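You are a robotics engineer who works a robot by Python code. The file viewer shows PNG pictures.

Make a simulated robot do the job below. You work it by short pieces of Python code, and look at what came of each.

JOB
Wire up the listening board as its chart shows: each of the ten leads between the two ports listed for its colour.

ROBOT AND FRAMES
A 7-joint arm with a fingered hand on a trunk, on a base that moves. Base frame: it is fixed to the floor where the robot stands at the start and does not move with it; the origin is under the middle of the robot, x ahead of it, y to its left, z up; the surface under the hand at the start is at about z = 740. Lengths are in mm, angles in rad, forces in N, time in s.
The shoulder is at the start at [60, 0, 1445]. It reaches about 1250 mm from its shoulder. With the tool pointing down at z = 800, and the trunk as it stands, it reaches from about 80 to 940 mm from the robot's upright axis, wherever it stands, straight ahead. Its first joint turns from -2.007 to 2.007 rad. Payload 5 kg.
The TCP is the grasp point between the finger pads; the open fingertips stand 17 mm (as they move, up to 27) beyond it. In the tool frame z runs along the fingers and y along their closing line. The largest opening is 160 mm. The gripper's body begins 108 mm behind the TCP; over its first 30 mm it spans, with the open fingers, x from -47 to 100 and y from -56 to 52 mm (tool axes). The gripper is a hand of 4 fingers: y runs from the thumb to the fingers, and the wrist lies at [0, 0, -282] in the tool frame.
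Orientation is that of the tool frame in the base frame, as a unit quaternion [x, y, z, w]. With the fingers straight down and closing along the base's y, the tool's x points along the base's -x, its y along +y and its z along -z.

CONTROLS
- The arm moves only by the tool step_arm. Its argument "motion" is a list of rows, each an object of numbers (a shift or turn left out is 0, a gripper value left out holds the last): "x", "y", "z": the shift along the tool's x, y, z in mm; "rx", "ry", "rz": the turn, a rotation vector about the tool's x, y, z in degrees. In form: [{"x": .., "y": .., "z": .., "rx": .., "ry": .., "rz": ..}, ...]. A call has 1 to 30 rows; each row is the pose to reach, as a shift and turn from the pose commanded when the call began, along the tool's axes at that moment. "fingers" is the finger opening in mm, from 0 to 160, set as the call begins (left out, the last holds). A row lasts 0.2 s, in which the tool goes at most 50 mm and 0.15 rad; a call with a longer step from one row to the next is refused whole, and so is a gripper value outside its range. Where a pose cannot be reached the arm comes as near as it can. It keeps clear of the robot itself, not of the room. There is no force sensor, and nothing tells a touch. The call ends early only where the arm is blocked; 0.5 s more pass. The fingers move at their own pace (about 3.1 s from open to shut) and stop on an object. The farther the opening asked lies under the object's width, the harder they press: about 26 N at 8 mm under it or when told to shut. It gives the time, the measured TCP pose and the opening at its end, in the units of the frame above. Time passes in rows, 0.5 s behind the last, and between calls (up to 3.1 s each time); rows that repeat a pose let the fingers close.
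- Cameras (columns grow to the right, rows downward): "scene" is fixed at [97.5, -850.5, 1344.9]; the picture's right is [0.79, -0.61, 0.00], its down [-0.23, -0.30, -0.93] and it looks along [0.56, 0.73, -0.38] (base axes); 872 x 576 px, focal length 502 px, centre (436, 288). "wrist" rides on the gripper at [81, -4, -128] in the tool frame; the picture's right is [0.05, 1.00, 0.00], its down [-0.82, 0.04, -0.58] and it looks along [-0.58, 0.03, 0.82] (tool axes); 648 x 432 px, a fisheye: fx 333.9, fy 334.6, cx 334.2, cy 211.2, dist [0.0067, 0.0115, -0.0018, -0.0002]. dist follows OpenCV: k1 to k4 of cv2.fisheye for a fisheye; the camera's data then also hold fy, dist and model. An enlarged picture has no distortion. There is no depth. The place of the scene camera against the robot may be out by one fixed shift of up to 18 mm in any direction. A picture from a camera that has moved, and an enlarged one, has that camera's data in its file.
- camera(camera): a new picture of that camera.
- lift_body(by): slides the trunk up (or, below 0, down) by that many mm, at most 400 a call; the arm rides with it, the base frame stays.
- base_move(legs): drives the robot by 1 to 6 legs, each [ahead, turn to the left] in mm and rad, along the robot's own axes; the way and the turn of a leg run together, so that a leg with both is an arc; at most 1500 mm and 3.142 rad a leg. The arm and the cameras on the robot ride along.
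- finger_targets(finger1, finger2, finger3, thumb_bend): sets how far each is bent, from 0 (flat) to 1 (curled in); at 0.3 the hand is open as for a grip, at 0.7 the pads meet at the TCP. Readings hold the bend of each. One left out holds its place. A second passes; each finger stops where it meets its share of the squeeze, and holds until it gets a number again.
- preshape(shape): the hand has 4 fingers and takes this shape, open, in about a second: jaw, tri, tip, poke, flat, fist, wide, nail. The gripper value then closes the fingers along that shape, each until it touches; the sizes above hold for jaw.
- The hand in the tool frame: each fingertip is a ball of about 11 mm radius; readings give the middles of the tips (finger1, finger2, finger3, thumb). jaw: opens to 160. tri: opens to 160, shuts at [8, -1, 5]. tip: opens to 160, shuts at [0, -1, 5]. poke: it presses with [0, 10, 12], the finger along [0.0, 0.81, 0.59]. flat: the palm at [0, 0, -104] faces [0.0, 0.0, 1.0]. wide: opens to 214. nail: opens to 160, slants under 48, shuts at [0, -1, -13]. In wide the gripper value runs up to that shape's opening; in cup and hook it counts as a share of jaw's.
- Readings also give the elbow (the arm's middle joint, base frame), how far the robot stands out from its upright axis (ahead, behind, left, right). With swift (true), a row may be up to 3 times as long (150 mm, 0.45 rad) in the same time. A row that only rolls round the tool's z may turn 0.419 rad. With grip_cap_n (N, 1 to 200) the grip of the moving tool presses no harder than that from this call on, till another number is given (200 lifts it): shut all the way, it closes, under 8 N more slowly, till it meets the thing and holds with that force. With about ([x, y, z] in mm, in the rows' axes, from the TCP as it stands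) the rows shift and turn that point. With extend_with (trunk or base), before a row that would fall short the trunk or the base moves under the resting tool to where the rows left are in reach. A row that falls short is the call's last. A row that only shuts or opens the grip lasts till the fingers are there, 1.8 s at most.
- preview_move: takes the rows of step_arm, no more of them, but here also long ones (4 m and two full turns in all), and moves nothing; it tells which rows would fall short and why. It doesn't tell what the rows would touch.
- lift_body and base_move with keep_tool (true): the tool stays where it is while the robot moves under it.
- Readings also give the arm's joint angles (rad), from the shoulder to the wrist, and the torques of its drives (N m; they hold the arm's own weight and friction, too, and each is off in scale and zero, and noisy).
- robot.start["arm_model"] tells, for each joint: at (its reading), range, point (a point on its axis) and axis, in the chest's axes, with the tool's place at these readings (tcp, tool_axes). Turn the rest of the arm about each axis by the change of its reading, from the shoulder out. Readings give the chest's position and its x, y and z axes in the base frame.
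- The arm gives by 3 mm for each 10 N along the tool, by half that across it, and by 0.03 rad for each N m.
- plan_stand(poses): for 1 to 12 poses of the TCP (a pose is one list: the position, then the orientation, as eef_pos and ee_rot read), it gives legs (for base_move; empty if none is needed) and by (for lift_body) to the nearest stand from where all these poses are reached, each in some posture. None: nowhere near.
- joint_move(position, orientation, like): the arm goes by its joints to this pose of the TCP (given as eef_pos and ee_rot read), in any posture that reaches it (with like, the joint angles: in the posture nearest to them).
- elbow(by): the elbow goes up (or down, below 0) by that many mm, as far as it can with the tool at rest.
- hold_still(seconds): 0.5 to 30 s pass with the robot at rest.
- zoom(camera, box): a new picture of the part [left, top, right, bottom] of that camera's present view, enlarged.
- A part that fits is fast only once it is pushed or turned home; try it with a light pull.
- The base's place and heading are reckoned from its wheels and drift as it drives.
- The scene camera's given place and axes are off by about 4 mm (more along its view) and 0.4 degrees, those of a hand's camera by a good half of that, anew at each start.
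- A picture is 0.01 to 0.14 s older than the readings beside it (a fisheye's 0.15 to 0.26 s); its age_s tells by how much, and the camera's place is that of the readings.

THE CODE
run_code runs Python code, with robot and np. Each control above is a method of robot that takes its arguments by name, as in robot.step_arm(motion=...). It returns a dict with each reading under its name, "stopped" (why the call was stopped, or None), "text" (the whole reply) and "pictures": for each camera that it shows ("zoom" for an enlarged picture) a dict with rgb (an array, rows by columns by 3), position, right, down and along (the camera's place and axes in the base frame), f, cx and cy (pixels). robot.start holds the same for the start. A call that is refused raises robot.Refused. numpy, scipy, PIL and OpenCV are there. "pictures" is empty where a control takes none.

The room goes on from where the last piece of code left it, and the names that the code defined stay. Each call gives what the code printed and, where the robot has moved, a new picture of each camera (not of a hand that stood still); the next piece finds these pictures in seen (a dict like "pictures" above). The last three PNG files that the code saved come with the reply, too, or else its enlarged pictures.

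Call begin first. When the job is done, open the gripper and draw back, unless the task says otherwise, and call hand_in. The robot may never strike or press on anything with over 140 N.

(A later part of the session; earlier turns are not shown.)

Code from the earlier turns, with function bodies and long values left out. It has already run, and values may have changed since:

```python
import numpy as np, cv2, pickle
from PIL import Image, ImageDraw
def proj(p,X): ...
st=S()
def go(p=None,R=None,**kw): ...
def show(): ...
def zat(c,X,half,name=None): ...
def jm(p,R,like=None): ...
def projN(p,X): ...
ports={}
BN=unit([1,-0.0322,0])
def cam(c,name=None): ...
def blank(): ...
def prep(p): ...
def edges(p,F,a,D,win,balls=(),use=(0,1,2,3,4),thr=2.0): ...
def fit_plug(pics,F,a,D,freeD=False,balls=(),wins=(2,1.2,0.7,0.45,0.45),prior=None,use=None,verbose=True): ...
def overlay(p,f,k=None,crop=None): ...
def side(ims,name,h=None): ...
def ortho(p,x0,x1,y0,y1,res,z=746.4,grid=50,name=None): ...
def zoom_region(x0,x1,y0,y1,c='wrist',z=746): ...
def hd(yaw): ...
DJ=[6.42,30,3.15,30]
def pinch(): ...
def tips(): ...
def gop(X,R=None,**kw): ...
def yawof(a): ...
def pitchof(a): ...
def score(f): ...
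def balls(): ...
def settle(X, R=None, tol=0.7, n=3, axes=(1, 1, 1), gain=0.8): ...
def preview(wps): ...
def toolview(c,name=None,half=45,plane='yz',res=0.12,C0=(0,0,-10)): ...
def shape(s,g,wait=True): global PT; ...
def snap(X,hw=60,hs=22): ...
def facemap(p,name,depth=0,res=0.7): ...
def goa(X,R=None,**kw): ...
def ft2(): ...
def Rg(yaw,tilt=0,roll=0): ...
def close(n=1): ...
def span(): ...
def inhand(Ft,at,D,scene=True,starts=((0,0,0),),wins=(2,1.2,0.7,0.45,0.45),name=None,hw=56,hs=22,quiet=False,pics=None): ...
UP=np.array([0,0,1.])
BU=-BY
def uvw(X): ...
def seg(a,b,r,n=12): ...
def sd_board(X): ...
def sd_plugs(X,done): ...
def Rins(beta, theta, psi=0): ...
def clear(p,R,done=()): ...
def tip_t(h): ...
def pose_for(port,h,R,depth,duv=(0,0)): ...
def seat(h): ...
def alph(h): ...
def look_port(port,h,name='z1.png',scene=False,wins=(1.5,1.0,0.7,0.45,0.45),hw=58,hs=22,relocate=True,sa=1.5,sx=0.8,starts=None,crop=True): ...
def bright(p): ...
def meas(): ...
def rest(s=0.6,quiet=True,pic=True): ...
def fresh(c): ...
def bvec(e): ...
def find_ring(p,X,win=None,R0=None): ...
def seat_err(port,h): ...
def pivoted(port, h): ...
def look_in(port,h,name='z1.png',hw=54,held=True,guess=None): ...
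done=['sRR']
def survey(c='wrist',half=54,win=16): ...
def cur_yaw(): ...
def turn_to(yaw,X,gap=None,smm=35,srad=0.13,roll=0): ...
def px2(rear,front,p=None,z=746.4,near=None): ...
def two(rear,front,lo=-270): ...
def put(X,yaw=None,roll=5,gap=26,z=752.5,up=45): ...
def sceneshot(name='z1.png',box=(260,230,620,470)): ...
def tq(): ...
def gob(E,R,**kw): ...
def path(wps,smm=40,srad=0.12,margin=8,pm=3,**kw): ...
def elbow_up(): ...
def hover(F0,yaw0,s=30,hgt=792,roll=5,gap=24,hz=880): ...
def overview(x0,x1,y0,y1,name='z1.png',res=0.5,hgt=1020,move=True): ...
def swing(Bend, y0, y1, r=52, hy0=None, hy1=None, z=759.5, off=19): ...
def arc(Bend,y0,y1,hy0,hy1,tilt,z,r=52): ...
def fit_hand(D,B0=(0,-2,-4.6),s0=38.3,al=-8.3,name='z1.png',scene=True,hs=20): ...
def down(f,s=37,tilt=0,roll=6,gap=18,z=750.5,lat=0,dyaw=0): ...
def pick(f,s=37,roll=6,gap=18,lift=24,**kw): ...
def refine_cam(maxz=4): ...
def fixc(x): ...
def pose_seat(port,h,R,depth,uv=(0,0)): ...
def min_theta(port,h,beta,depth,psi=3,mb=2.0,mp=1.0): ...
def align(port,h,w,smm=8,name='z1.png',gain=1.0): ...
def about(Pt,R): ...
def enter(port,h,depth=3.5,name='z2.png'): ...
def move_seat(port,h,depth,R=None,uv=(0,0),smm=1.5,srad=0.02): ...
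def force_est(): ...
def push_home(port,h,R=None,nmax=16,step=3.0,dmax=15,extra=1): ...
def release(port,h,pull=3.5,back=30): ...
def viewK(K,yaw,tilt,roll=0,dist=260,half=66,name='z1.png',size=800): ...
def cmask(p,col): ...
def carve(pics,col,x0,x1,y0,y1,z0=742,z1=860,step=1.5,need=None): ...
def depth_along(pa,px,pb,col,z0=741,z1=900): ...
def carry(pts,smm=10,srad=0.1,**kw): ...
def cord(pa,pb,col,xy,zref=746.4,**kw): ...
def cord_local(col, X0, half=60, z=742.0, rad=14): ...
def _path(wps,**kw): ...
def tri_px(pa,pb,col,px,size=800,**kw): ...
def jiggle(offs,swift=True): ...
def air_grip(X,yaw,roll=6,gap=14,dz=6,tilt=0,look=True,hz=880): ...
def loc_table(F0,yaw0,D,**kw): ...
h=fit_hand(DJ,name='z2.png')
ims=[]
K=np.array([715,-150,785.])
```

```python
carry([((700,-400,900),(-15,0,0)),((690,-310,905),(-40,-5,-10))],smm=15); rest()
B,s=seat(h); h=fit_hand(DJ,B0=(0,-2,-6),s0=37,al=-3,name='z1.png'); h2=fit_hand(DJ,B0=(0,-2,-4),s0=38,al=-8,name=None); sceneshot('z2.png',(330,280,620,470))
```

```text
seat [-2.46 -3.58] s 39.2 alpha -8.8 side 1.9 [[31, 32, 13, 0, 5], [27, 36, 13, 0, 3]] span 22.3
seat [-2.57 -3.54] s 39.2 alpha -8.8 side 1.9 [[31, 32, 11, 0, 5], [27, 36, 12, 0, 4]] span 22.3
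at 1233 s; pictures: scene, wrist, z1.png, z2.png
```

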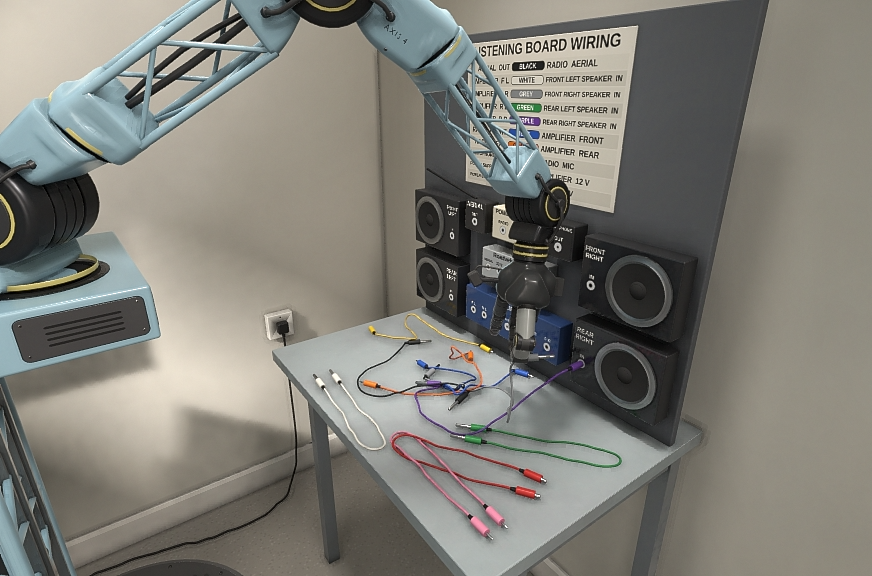

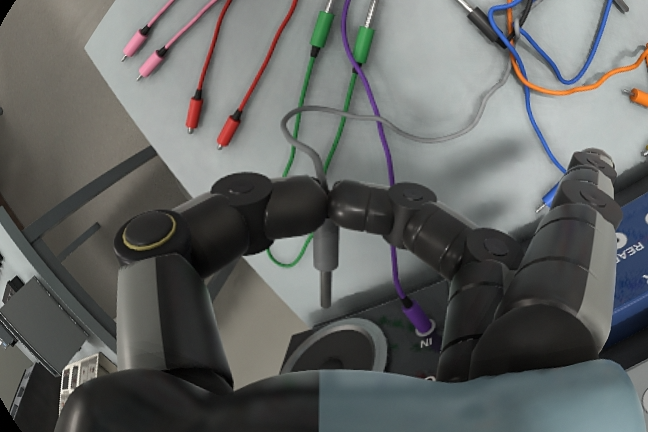

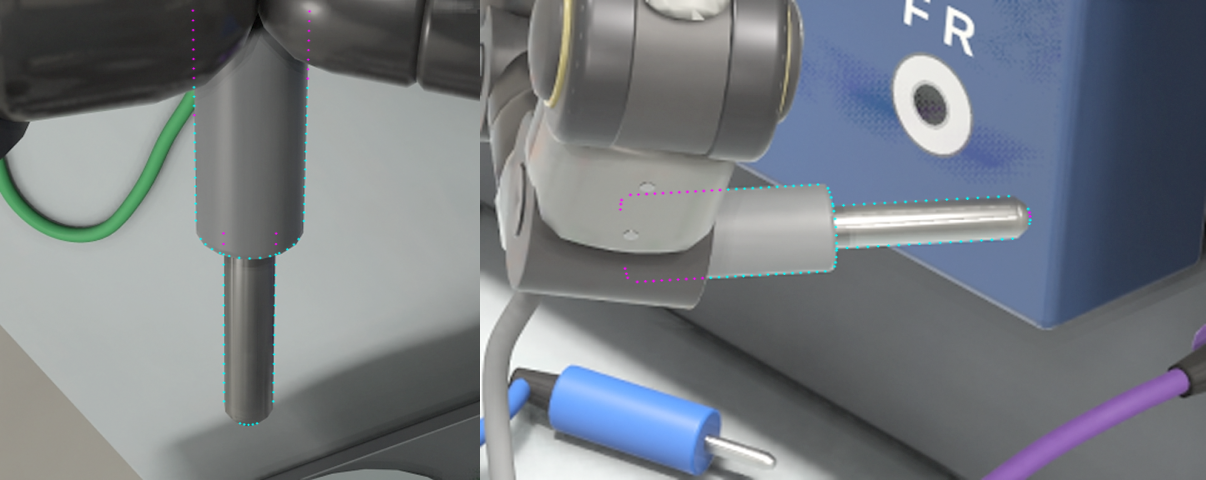

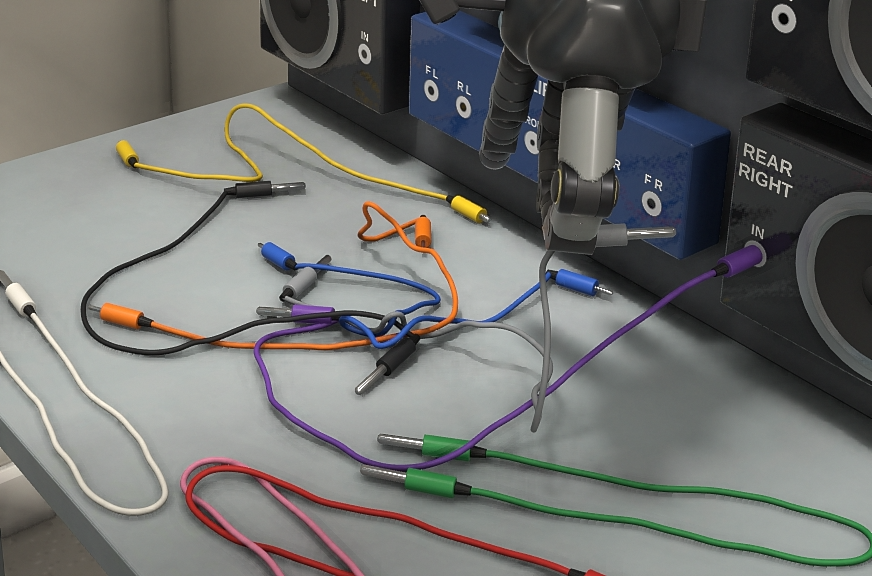

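```python
def approach(port,h,R,w0=-45):
    go(pose_for(port,h,R,w0),R,smm=15,srad=0.1,quiet=True,margin=3,pm=1); rest(); h=look_port(port,h,name=None)
    h=align(port,h,-13,name=None); h=align(port,h,-3,smm=4)
    for i in range(2):
        if np.hypot(*h['e'][:2])<1.3 and abs(h['e'][2]+3)<1.3: break
        h=align(port,h,-3,smm=3,gain=0.8)
    return h
port='aFR'; beta=0; h=approach(port,h,Rins(0,2,3)); g=enter(port,h)
```

```text
ring 17.68/120 tip-port u,v,w [ -1.72   1.31 -41.56] axis u,v deg [-4.42 11.16] | seat [-2.45 -3.57] s 39.6 alpha -8.9 side 1.4 shift [ 0.67 -1.11 -0.69] [[20, 22, 13, 0, 5]] span 22.3
ring 17.73/118 tip-port u,v,w [  0.15   0.46 -14.26] axis u,v deg [-4.4  11.71] | seat [-2.41 -3.57] s 39.4 alpha -9.5 side 1.4 shift [ 0.31 -0.64 -0.29] [[28, 27, 13, 0, 4]] span 22.3
ring 17.77/105 tip-port u,v,w [-0.03  0.3  -3.14] axis u,v deg [-4.38 11.87] | seat [-2.37 -3.56] s 39.5 alpha -9.6 side 1.4 shift [ 0.5  -0.22 -0.06] [[31, 31, 13, 0, 5]] span 22.3
ring 17.72/105 tip-port u,v,w [-0.25 -0.3   4.02] axis u,v deg [-4.23 11.11] | seat [-2.37 -3.57] s 39.9 alpha -8.9 side 1.2 shift [ 0.18 -0.36 -0.29] [[31, 29, 13, 0, 5]] span 22.3
[-0.42, -46.09, 10.65, -7.74, -0.17, -0.08, -0.17] defl [2.31 2.36 0.92] span 22.3
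at 1242 s; pictures: scene, wrist, z1.png, z2.png
```

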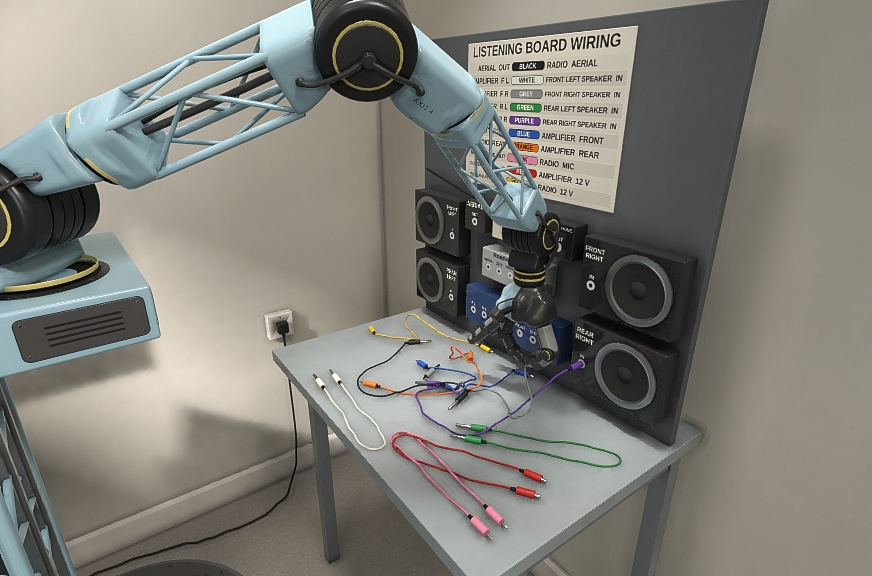

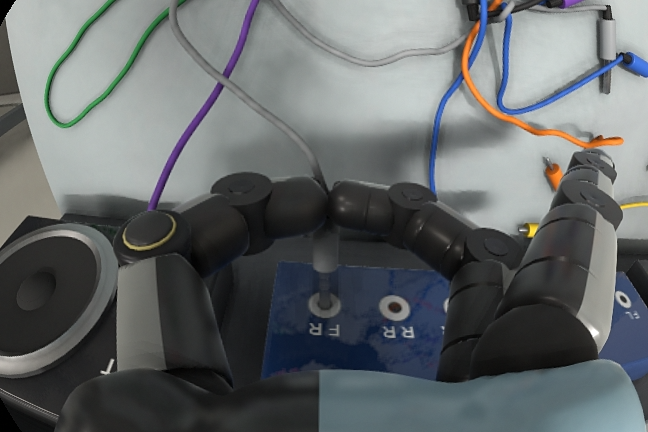

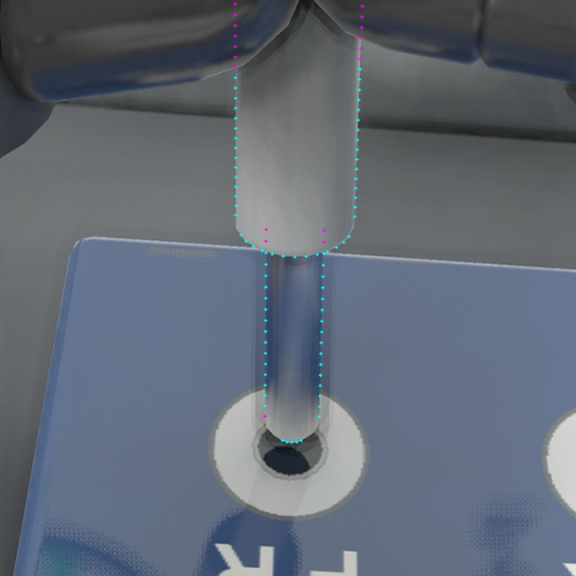

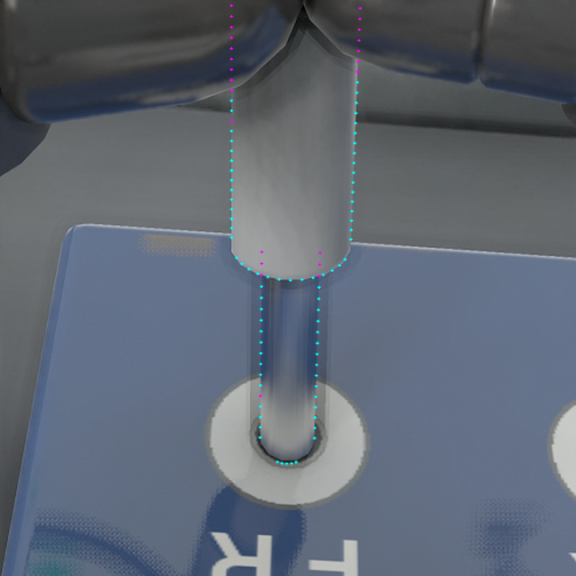

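```python
import io,contextlib
def quietly(fn,*a,**k):
    with contextlib.redirect_stdout(io.StringIO()): return fn(*a,**k)
def push_home(port,h,R=None,nmax=18,step=3.0,dmax=14,extra=1):
    g=quietly(look_in,port,h,name=None); h['sh']=g['sh']
    if R is not None:
        move_seat(port,h,h['D'][3]-g['gapw'],R=R,srad=0.02); rest(); g=quietly(look_in,port,h,name=None); h['sh']=g['sh']
    st.base=st.p-meas()[0]
    d0=force_est(); t0=np.array(st.last['joint torques']); dprev=0; ex=0; log=[]; ok=False
    print('start gap %.1f'%g['gapw'],'axis',np.degrees([g['a']@BU,g['a']@UP]),g['inl'])
    for i in range(nmax):
        e,s=seat_err(port,h); d=force_est()-d0
        stp=step if g['gapw']>1 else 2.0
        ff=0.45*stp if (d>1.2 and d-dprev>0.4*step) else 0
        dprev=d
        go(st.p+BN*stp-bvec([e[0],e[1],0])*0.8-st.R[:,2]*ff*0.7,smm=1.5,quiet=True,margin=-14,pm=-14); rest(0.5)
        g=quietly(look_in,port,h,name='z1.png'); h['sh']=g['sh']; d=force_est()-d0; c=clear(*meas(),done); e,s=seat_err(port,h); dt=np.array(st.last['joint torques'])-t0
        print('gap %.1f give %.1f seat %s tq %.1f clear %s inl %s span %s'%(g['gapw'],d,e,np.hypot(dt[4],dt[5]),np.round(c[:2],1),g['inl'][0][:3:2],span()))
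        if g['gapw']<0.7:
            ex+=1
            if ex>extra: ok=True; break
        if d>dmax or c[0]<-0.5 or span()<17.8: print('stop: check'); break
    g['ok']=ok; return g
h=g; move_seat(port,h,8,R=Rins(0,3,3)); rest()
g=push_home(port,h,R=Rins(0,7,3))
if g['ok']: g=release(port,h); done.append(port)
```

```text
start gap 21.4 axis [ 0.34 -1.44] [[28, 0, 13, 0, 0]]
gap 18.3 give -0.7 seat [ -0.46  -0.3  -58.14] tq 0.8 clear [14.6 35.6] inl [26, 13] span 22.3
gap 16.8 give -0.1 seat [  0.26   0.85 -55.75] tq 1.1 clear [12.9 35.2] inl [23, 13] span 22.3
gap 13.7 give 0.2 seat [ -0.46   0.19 -53.03] tq 0.6 clear [11.4 33.5] inl [25, 11] span 22.3
gap 11.7 give -0.1 seat [ -0.34  -1.16 -49.73] tq 1.2 clear [ 8.8 32.8] inl [24, 12] span 22.3
gap 10.8 give 1.7 seat [  0.23  -0.48 -48.51] tq 2.0 clear [ 8.3 33.4] inl [24, 12] span 22.3
gap 10.3 give 4.4 seat [  0.41   0.51 -48.31] tq 3.6 clear [ 8.8 33.2] inl [23, 13] span 22.3
gap 7.5 give 4.3 seat [  0.36   0.14 -45.3 ] tq 3.2 clear [ 7.7 33.2] inl [24, 13] span 22.2
gap 3.4 give 3.2 seat [  0.16   0.2  -41.27] tq 3.0 clear [ 8.3 32. ] inl [21, 13] span 22.2
gap 0.7 give 3.0 seat [ -0.05  -0.1  -38.  ] tq 2.9 clear [ 5.1 32.9] inl [22, 13] span 22.6
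gap -0.3 give 4.8 seat [  0.25   0.74 -37.86] tq 4.1 clear [ 4.7 32.6] inl [22, 13] span 22.1
ring 81 body gap -0.5 axis u,v deg [-0.16  1.02] seat u,v,w [  0.13  -0.73 -36.52] s 37.1 [[22, 0, 13, 0, 0]] span 22.1
pull: dtq [ 2.41  0.93 -2.42  2.91  0.23  2.    0.08]
ring 79 body gap -0.2 axis u,v deg [ 0.36 -0.72] seat u,v,w [ -0.38   0.49 -39.27] s 39.5 [[27, 0, 13, 0, 0]] span 23.0
gap 19.9 span 45.0
ring 84 body gap 1.0 axis u,v deg [-0.68 -3.62] seat u,v,w [ -0.45  31.18 -53.28] s 54.1 [[45, 0, 7, 6, 0]] span 44.5
at 1266 s; pictures: scene, wrist, z1.png
```

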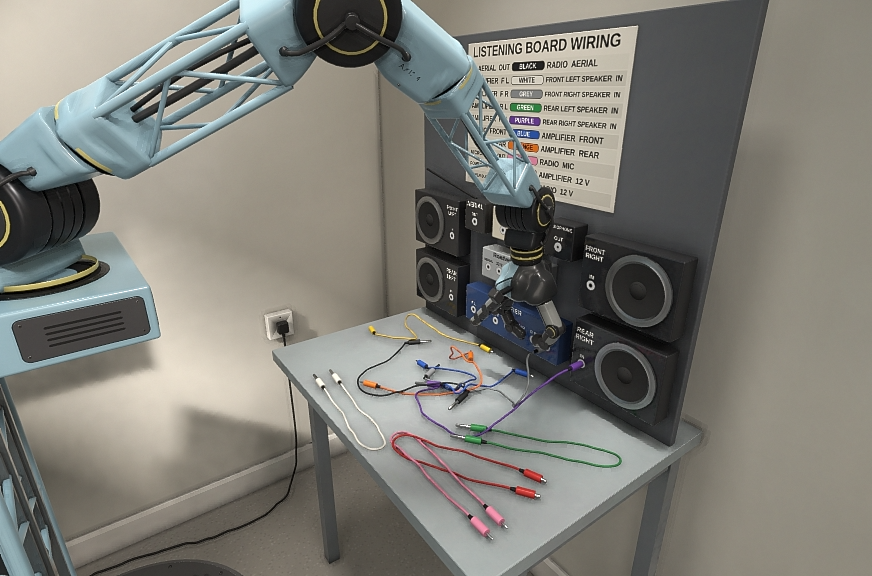

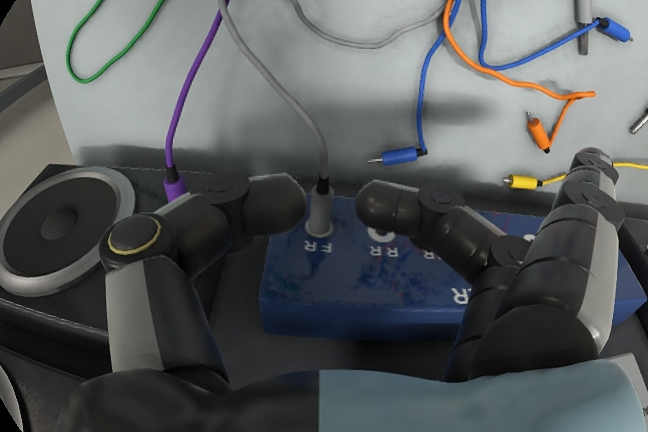

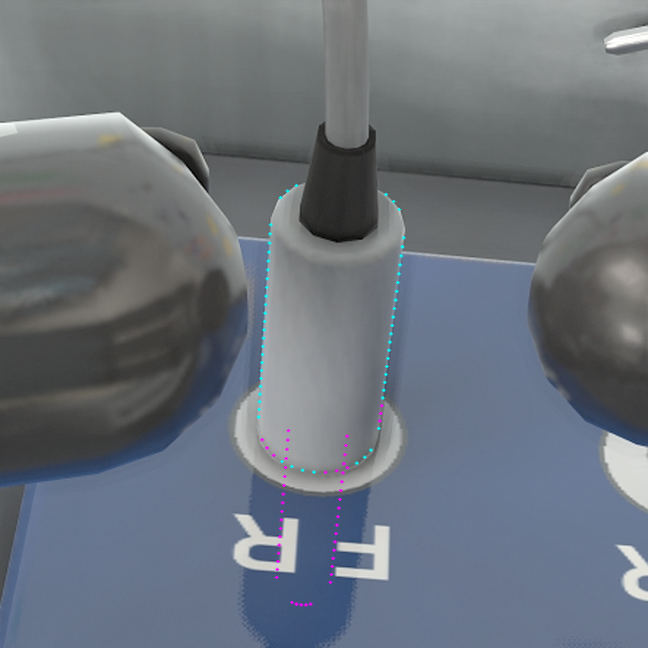

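```python
def check_home(port,D,name='z1.png',hw=54):
    X=ports[port]; fresh('wrist'); w=zat('wrist',X-BN*15,hw); d=find_ring(w,X); sh=np.zeros(3) if d is None else X-d['P']
    w['position']=w['position']+sh
    def pr(F,a):
        Q=F+a*((X-F)@BN)/(a@BN); return list((Q-X)[1:]/0.12)+list(np.cross(a,BN)/0.006)
    best=None
    for ds in (0,-1,-2.5,-5,-8):
        f=fit_plug([w],X+BN*ds,BN,D,balls=[b+sh for b in balls()],wins=(1.0,0.7,0.45),verbose=False,prior=pr,use=[(0,2,3)])
        if best is None or score(f)>score(best): best=f
    f=best; f['gapw']=-(f['F']-X)@BN; print(port,'ring',None if d is None else d['inl'],'gap %.2f'%f['gapw'],f['inl']); f['ov']=overlay(bright(w),f,0)
    if name: Image.fromarray(f['ov']).save(name)
    return f
def release(port,h,pull=2.5,back=30):
    p,R=meas(); B,s=seat(h); kw=dict(quiet=True,margin=-14,pm=-14); p0=st.p.copy()
    go(p+R@B-st.R@B+st.base,smm=2,**kw); rest(0.5); t0=np.array(st.last['joint torques']); p1=st.p.copy()
    if pull:
        go(st.p-BN*pull,smm=1.5,**kw); rest(0.5); dt=np.array(st.last['joint torques'])-t0; g1=quietly(look_in,port,h,name=None); print('light pull: tq %.1f gap %.1f'%(np.hypot(dt[4],dt[5]),g1['gapw']))
        go(p0,smm=2.5,**kw); go(p1+BN*0.8,smm=2.5,**kw)
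    go(fingers=20,**kw)
    if st.last['finger_gap']>30: go(fingers=20,**kw)
    go(st.p-st.R[:,2]*back-BN*12,smm=6,**kw); rest()
    return check_home(port,h['D'])
g=check_home('aFR',DJ,name=None)
go(st.p+[-100,0,50],quiet=True); elbow_up()
z=overview(470,860,-330,170,res=0.5); cam('scene'); s2=zat('scene',[690,-130,770],42); w=zat('wrist',[690,-130,765],72); side([bright(w)['rgb'],bright(s2)['rgb']],'z2.png',h=640)
```

```text
aFR ring 83 gap -0.61 [[37, 0, 8, 6, 0]]
at 1279 s; pictures: scene, wrist, z1.png, z2.png
```

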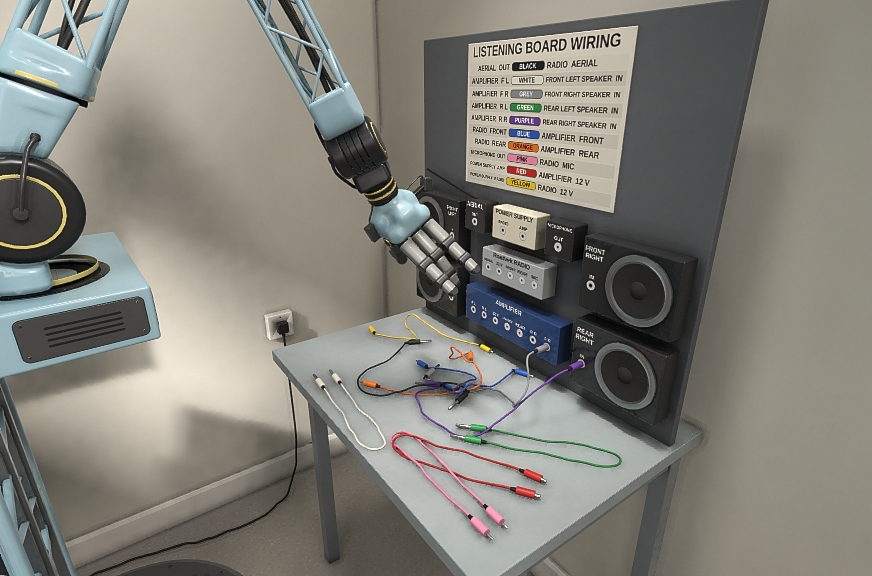

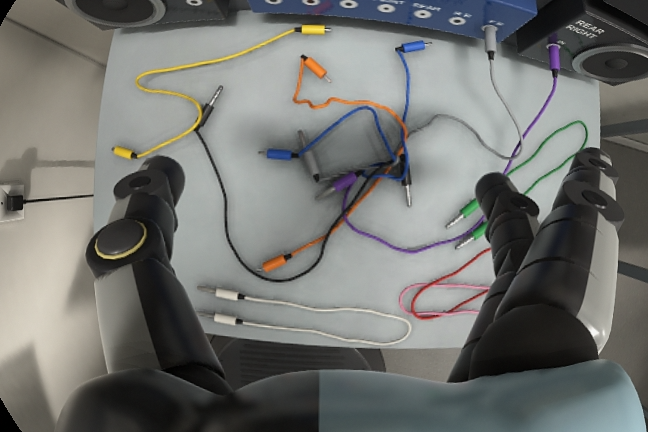

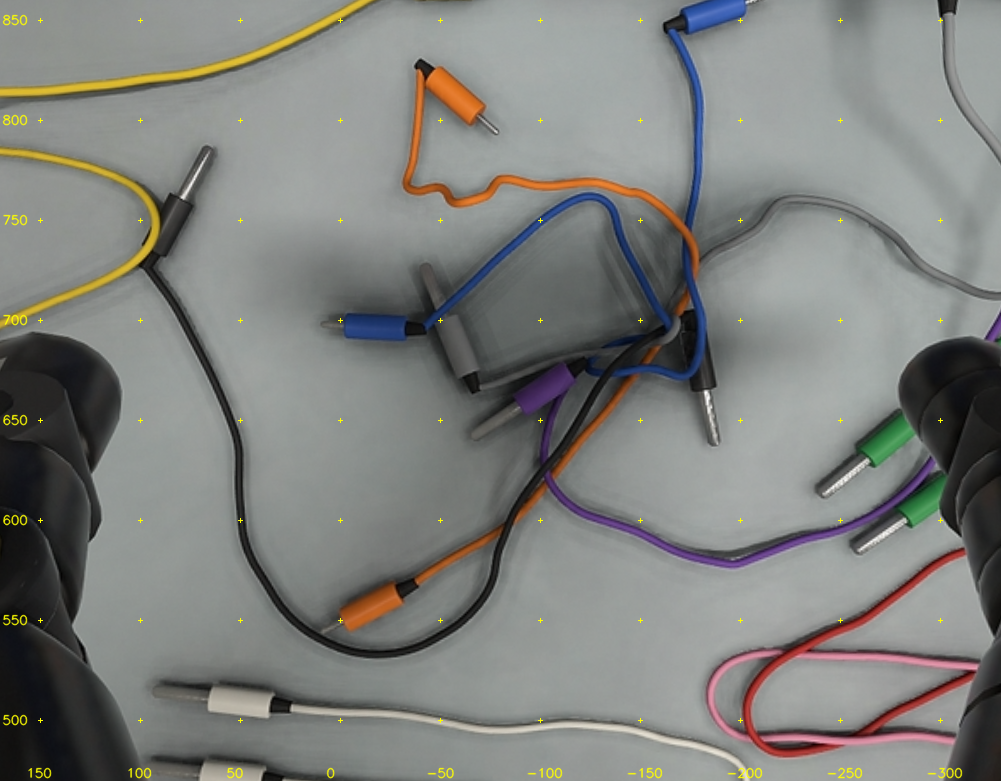

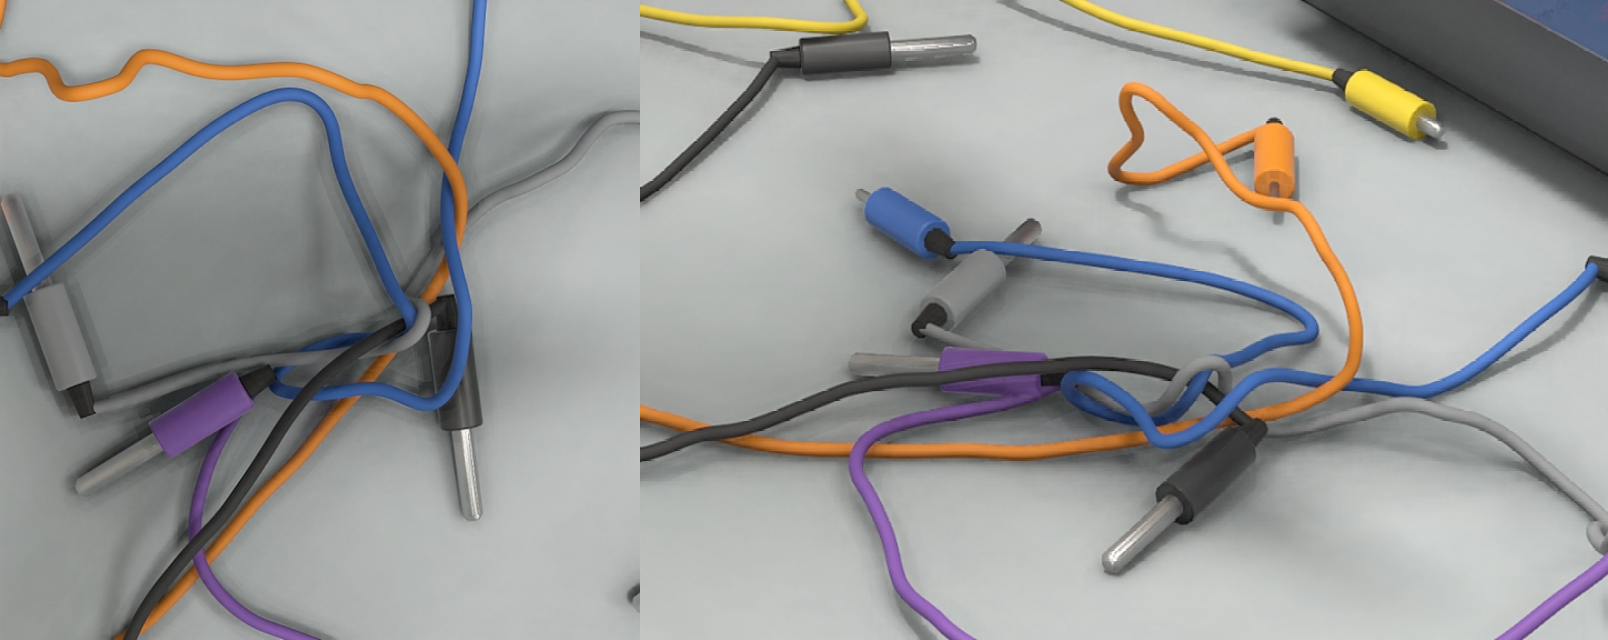

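```python
hover([545,-60],-230,s=0,hgt=797,gap=14); fk=cord_local('black',[545,-60],z=743); cam('scene'); s=zat('scene',[545,-60,745],22); w=zat('wrist',[545,-60,745],60); side([bright(w)['rgb'],bright(s)['rgb']],'z1.png',h=400)
down(fk,s=0,gap=12,z=750.3); close(2); y0=cur_yaw(); print(y0)
carry([((552,-60,790),(y0,0,3)),((600,-50,860),(y0,0,0)),((680,-30,885),(y0-15,0,0))],smm=12); rest(); cam('scene'); s=zat('scene',[690,-90,800],55,'z2.png'); show()
```

```text
q [0.34, 0.848, 0.288, 2.171, 2.173, -0.337, 0.101]
cord at [548.25 -57.49] yaw -232.3 width 5.9
down err along -0.2 left -0.3 z 3.2 tips z [766.68 755.12 768.25 754.39] gap 12.3
closed gap 0.3 span 14.6 [  0.3   5.5 -11.6] [ -0.1  -9.1 -14.4]
-232.31943496174523
t 1296.0 pos [681.94 -29.13 873.61] err [2.4  1.07 0.61] rot err deg [-0.   -0.47  0.28] gap 123.3 q [0.431, 0.813, 0.494, 1.92, 2.454, -0.572, 0.124]
at 1296 s; pictures: scene, wrist, z1.png, z2.png
```

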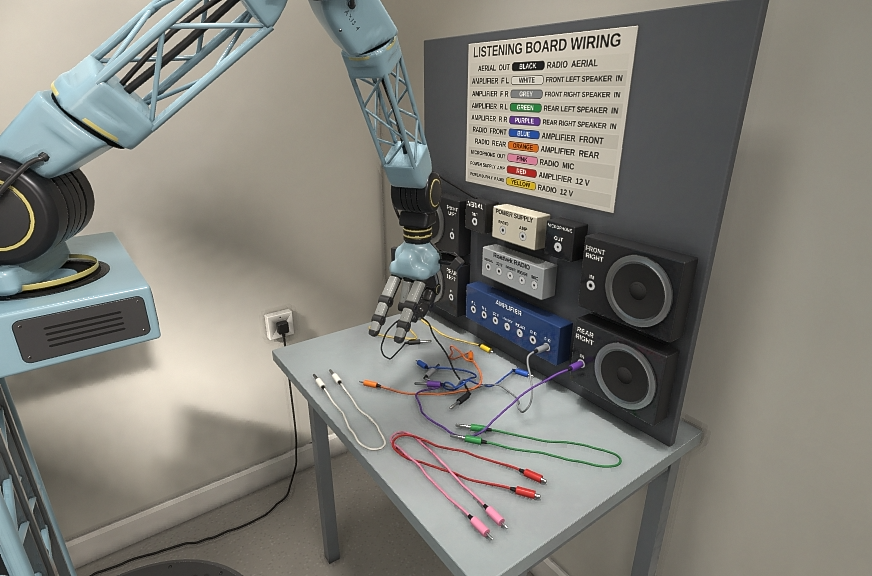

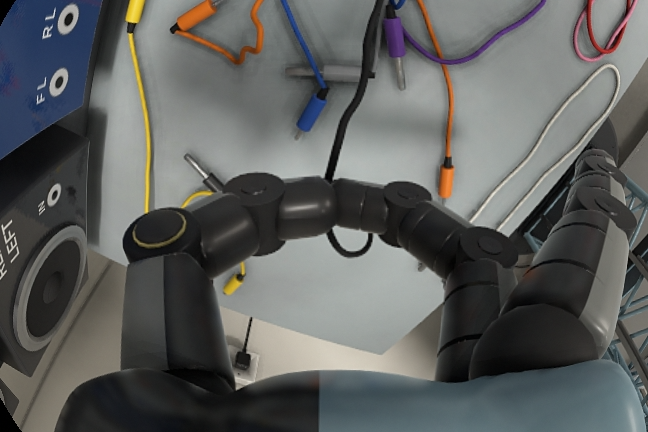

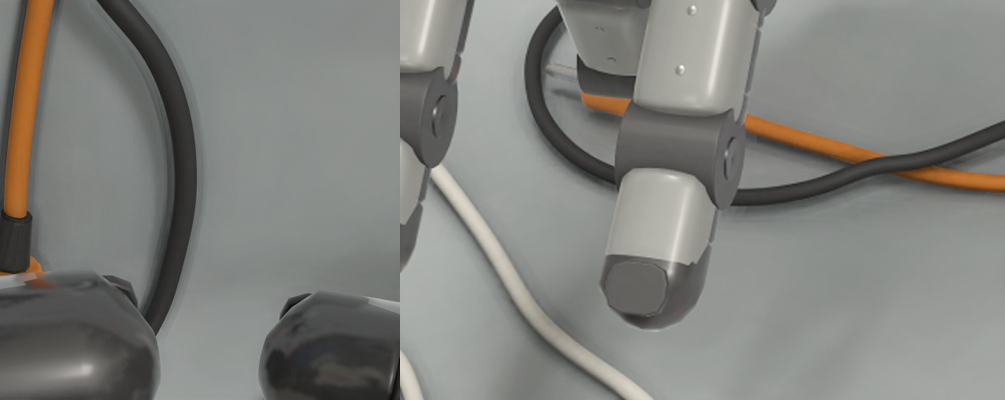

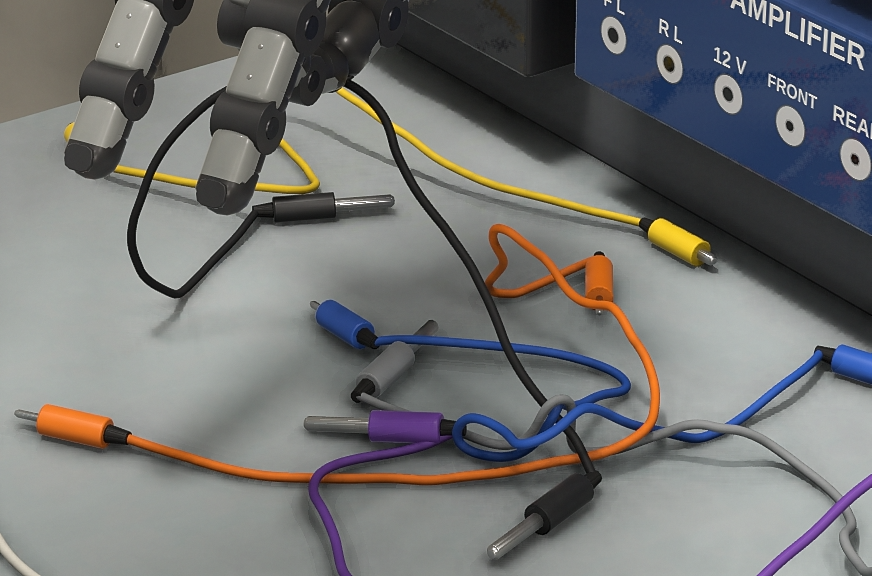

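```python
carry([((750,-5,850),(-250,0,0)),((772,15,800),(-250,0,3)),((770,22,765),(-250,0,5))],smm=10); go(fingers=20,quiet=True); go(st.p+[-10,0,70],smm=15,quiet=True)
def unflip(p=(560,-40,960),yaw=-180):
    if st.p[2]<880: go(st.p+[0,0,880-st.p[2]],quiet=True)
    go(p,quiet=True); q=st.last['joint angles']
    if abs(q[4])>1.5 or q[5]<0:
        jm(p,Rg(yaw,0,0),like=[0,0.45,0,2.1,0,0.5,np.radians(-90-yaw)])
unflip()
z=overview(470,860,-330,170,res=0.5); cam('scene'); s2=zat('scene',[690,-150,765],26); w=zat('wrist',[690,-150,760],54); side([bright(w)['rgb'],bright(s2)['rgb']],'z2.png',h=640); show()
```

```text
Traceback (most recent call last):
  File "code172", line 1, in <module>
    carry([((750,-5,850),(-250,0,0)),((772,15,800),(-250,0,3)),((770,22,765),(-250,0,5))],smm=10); go(fingers=20,quiet=True); go(st.p+[-10,0,70],smm=15,quiet=True)
    ~~~~~^^^^^^^^^^^^^^^^^^^^^^^^^^^^^^^^^^^^^^^^^^^^^^^^^^^^^^^^^^^^^^^^^^^^^^^^^^^^^^^^^^^^^^^^
  File "code125", line 3, in carry
    return path([(np.array(x,float)-Rg(*r)@PT,Rg(*r)) for x,r in pts],smm=smm,srad=srad,quiet=True,**kw)
  File "code74", line 8, in path
    if (c[0]<margin and c[0]<c0[0]-0.3) or (c[1]<pm and c[1]<c0[1]-0.3): raise RuntimeError('clearance %s at %s'%(c,q))
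                                                                         ^^^^^^^^^^^^^^^^^^^^^^^^^^^^^^^^^^^^^^^^^^^^^^
RuntimeError: clearance (np.float64(6.567317915718974), np.float64(175.6478145090493), np.float64(30.485477125145394), array([   0.,    0., -282.])) at [769.74  18.04 770.57]
at 1296 s; pictures: none, as the robot has not moved
```

```python
carry([((750,-5,850),(-250,0,0)),((763,15,800),(-250,0,3)),((760,24,765),(-250,0,3))],smm=10); go(fingers=20,quiet=True); go(st.p+[-10,0,70],smm=15,quiet=True)
def unflip(p=(560,-40,960),yaw=-180):
    if st.p[2]<880: go(st.p+[0,0,880-st.p[2]],quiet=True)
    go(p,quiet=True); q=st.last['joint angles']
    if abs(q[4])>1.5 or q[5]<0:
        jm(p,Rg(yaw,0,0),like=[0,0.45,0,2.1,0,0.5,np.radians(-90-yaw)])
unflip()
def overview(x0,x1,y0,y1,name='z1.png',res=0.5,hgt=1020,move=True):
    if move:
        if pinch()[2]<880: go(st.p+[0,0,880-pinch()[2]],quiet=True)
        if pinch()[0]>665: go(st.p+[660-pinch()[0],0,0],quiet=True)
        turn_to(-180,[min((x0+x1)/2,660),(y0+y1)/2,hgt],gap=150)
        gop([(x0+x1)/2+22,(y0+y1)/2,hgt],Rg(-180,-22,0),quiet=True); rest(1.0)
    z=zoom_region(x0,x1,y0,y1); ortho(z,x0,x1,y0,y1,res,name=name); return z
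z=overview(470,860,-330,170,res=0.5); cam('scene'); s2=zat('scene',[690,-150,765],26); w=zat('wrist',[690,-150,760],54); side([bright(w)['rgb'],bright(s2)['rgb']],'z2.png',h=640); show()
```

```text
t 1311.1 pos [559.7 -39.4 960. ] err [-0.3  0.6  0. ] rot err deg [-0.11 -0.   -0.  ] gap 18.0 q [0.042, 0.456, -0.044, 2.229, 0.04, 0.454, 1.454]
t 1314.7 pos [ 689.99  -80.69 1008.85] err [-1.5  -0.19 -0.03] rot err deg [-0.19  0.18  0.23] gap 151.1 q [0.206, 0.442, 0.065, 2.147, 0.155, 0.178, 1.265]
at 1315 s; pictures: scene, wrist, z1.png, z2.png
```

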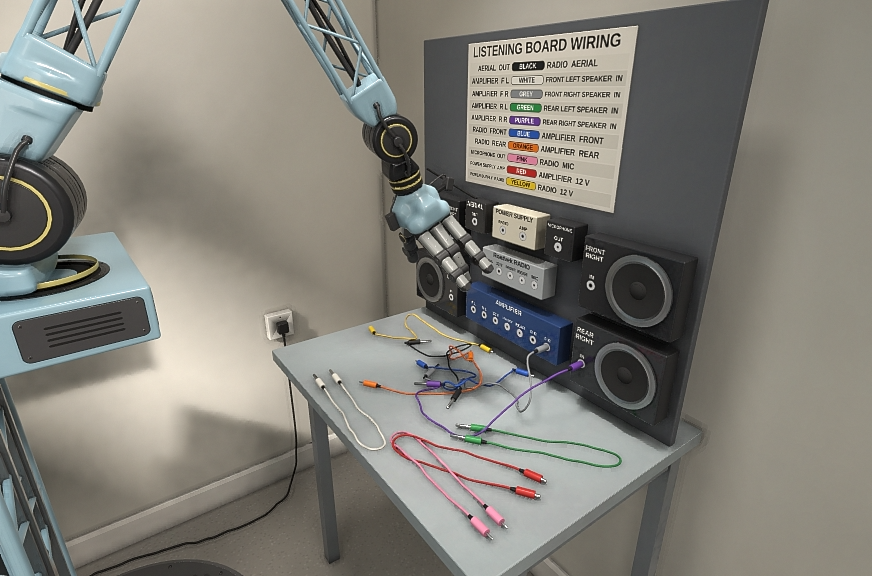

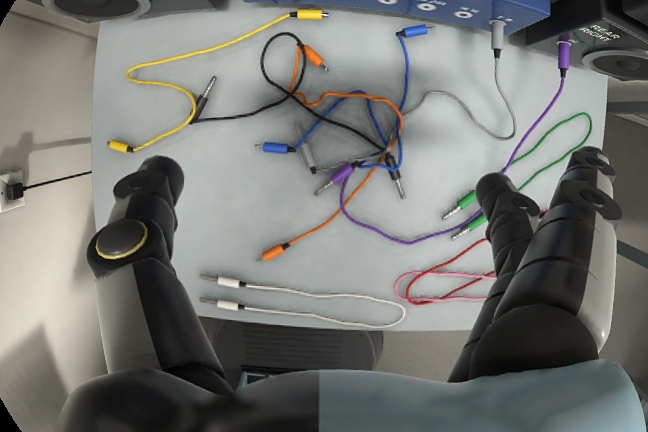

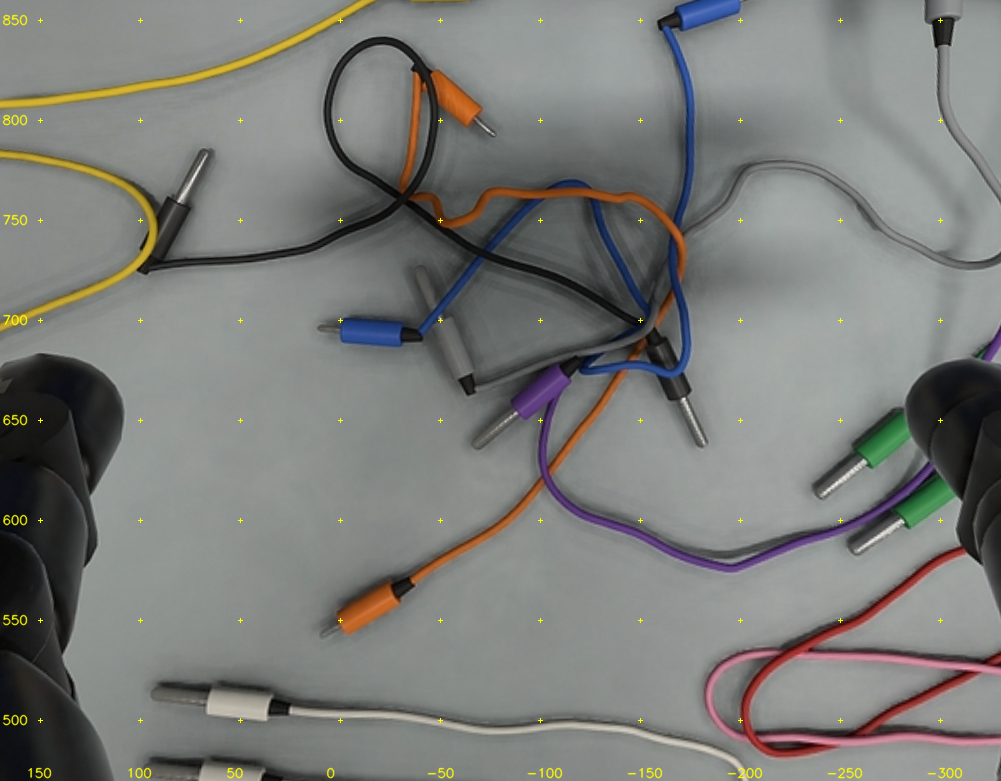

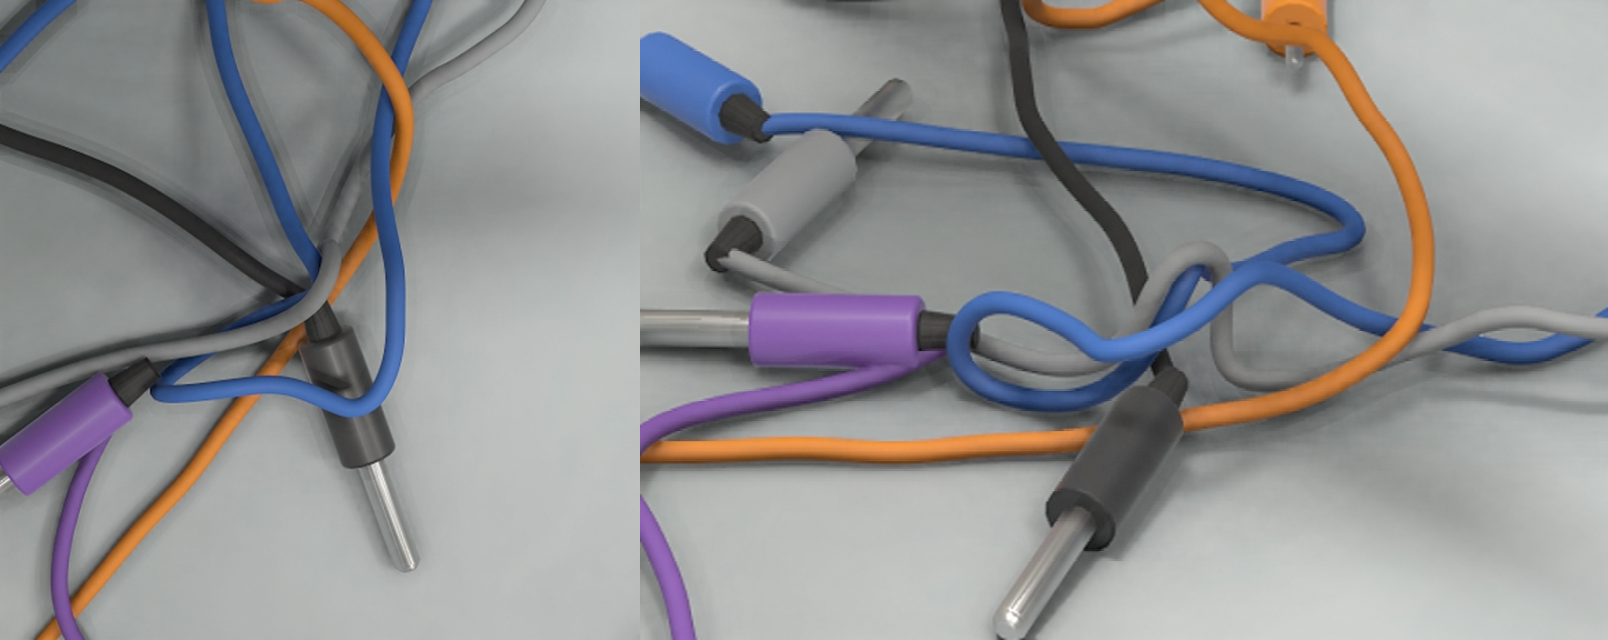

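```python
hover([599,-133],-112,s=0,hgt=797,gap=14); fp=cord_local('purple',[599,-133],z=746); cam('scene'); s=zat('scene',[599,-133,748],22); w=zat('wrist',[599,-133,748],54)
print(depth_along(w,[proj(w,fp['F'])],s,'purple',z1=790)); side([bright(w)['rgb'],bright(s)['rgb']],'z1.png',h=400)
```

```text
q [0.267, 0.838, 0.035, 2.112, -0.365, 0.113, 0.501]
cord at [ 602.21 -134.1 ] yaw -108.9 width 3.9
[[[602.2, -134.1, 746.0], [603.5, -126.2, 762.5]]]
at 1322 s; pictures: scene, wrist, z1.png
```

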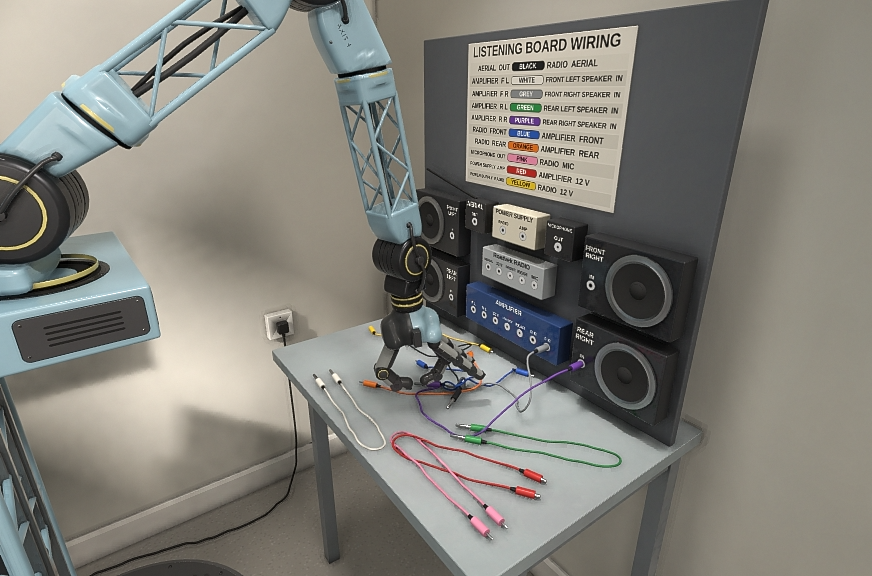

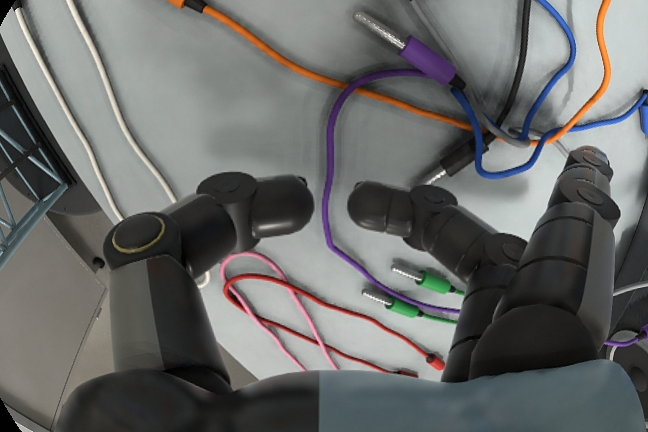

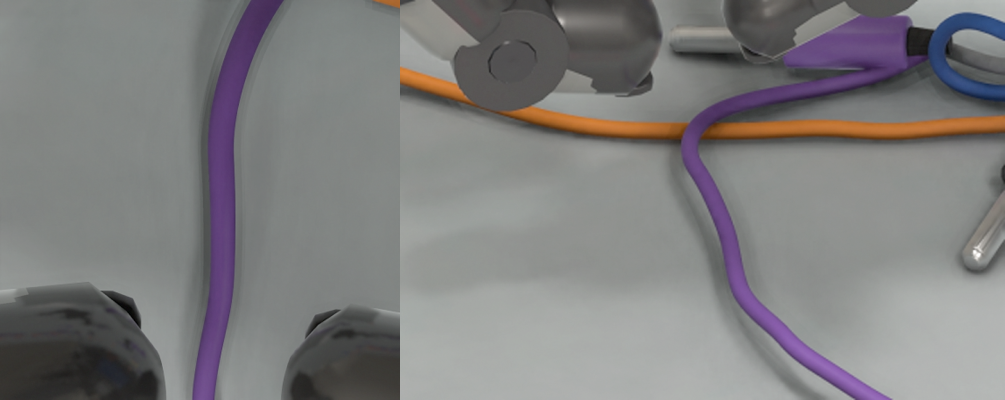

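```python
down(fp,s=0,gap=12,z=752.0,roll=11); close(2); y0=cur_yaw()
carry([((598,-128,790),(y0,0,5)),((600,-110,860),(y0,0,0)),((600,-70,925),(y0,0,0))],smm=12); rest(1.0); cam('scene'); s=zat('scene',[630,-70,830],55,'z1.png'); show()
```

```text
down err along 0.2 left -0.1 z 0.9 tips z [775.8  756.52 778.05 752.32] gap 12.2
closed gap 0.1 span 16.3 [ -0.2   5.  -12.5] [ -0.4 -11.3 -15.4]
t 1333.1 pos [599.37 -71.16 911.89] err [-1.11 -1.   -1.11] rot err deg [-0.19  0.07 -0.  ] gap 123.9 q [0.325, 0.609, 0.234, 2.122, -0.319, 0.442, 0.489]
at 1333 s; pictures: scene, wrist, z1.png
```

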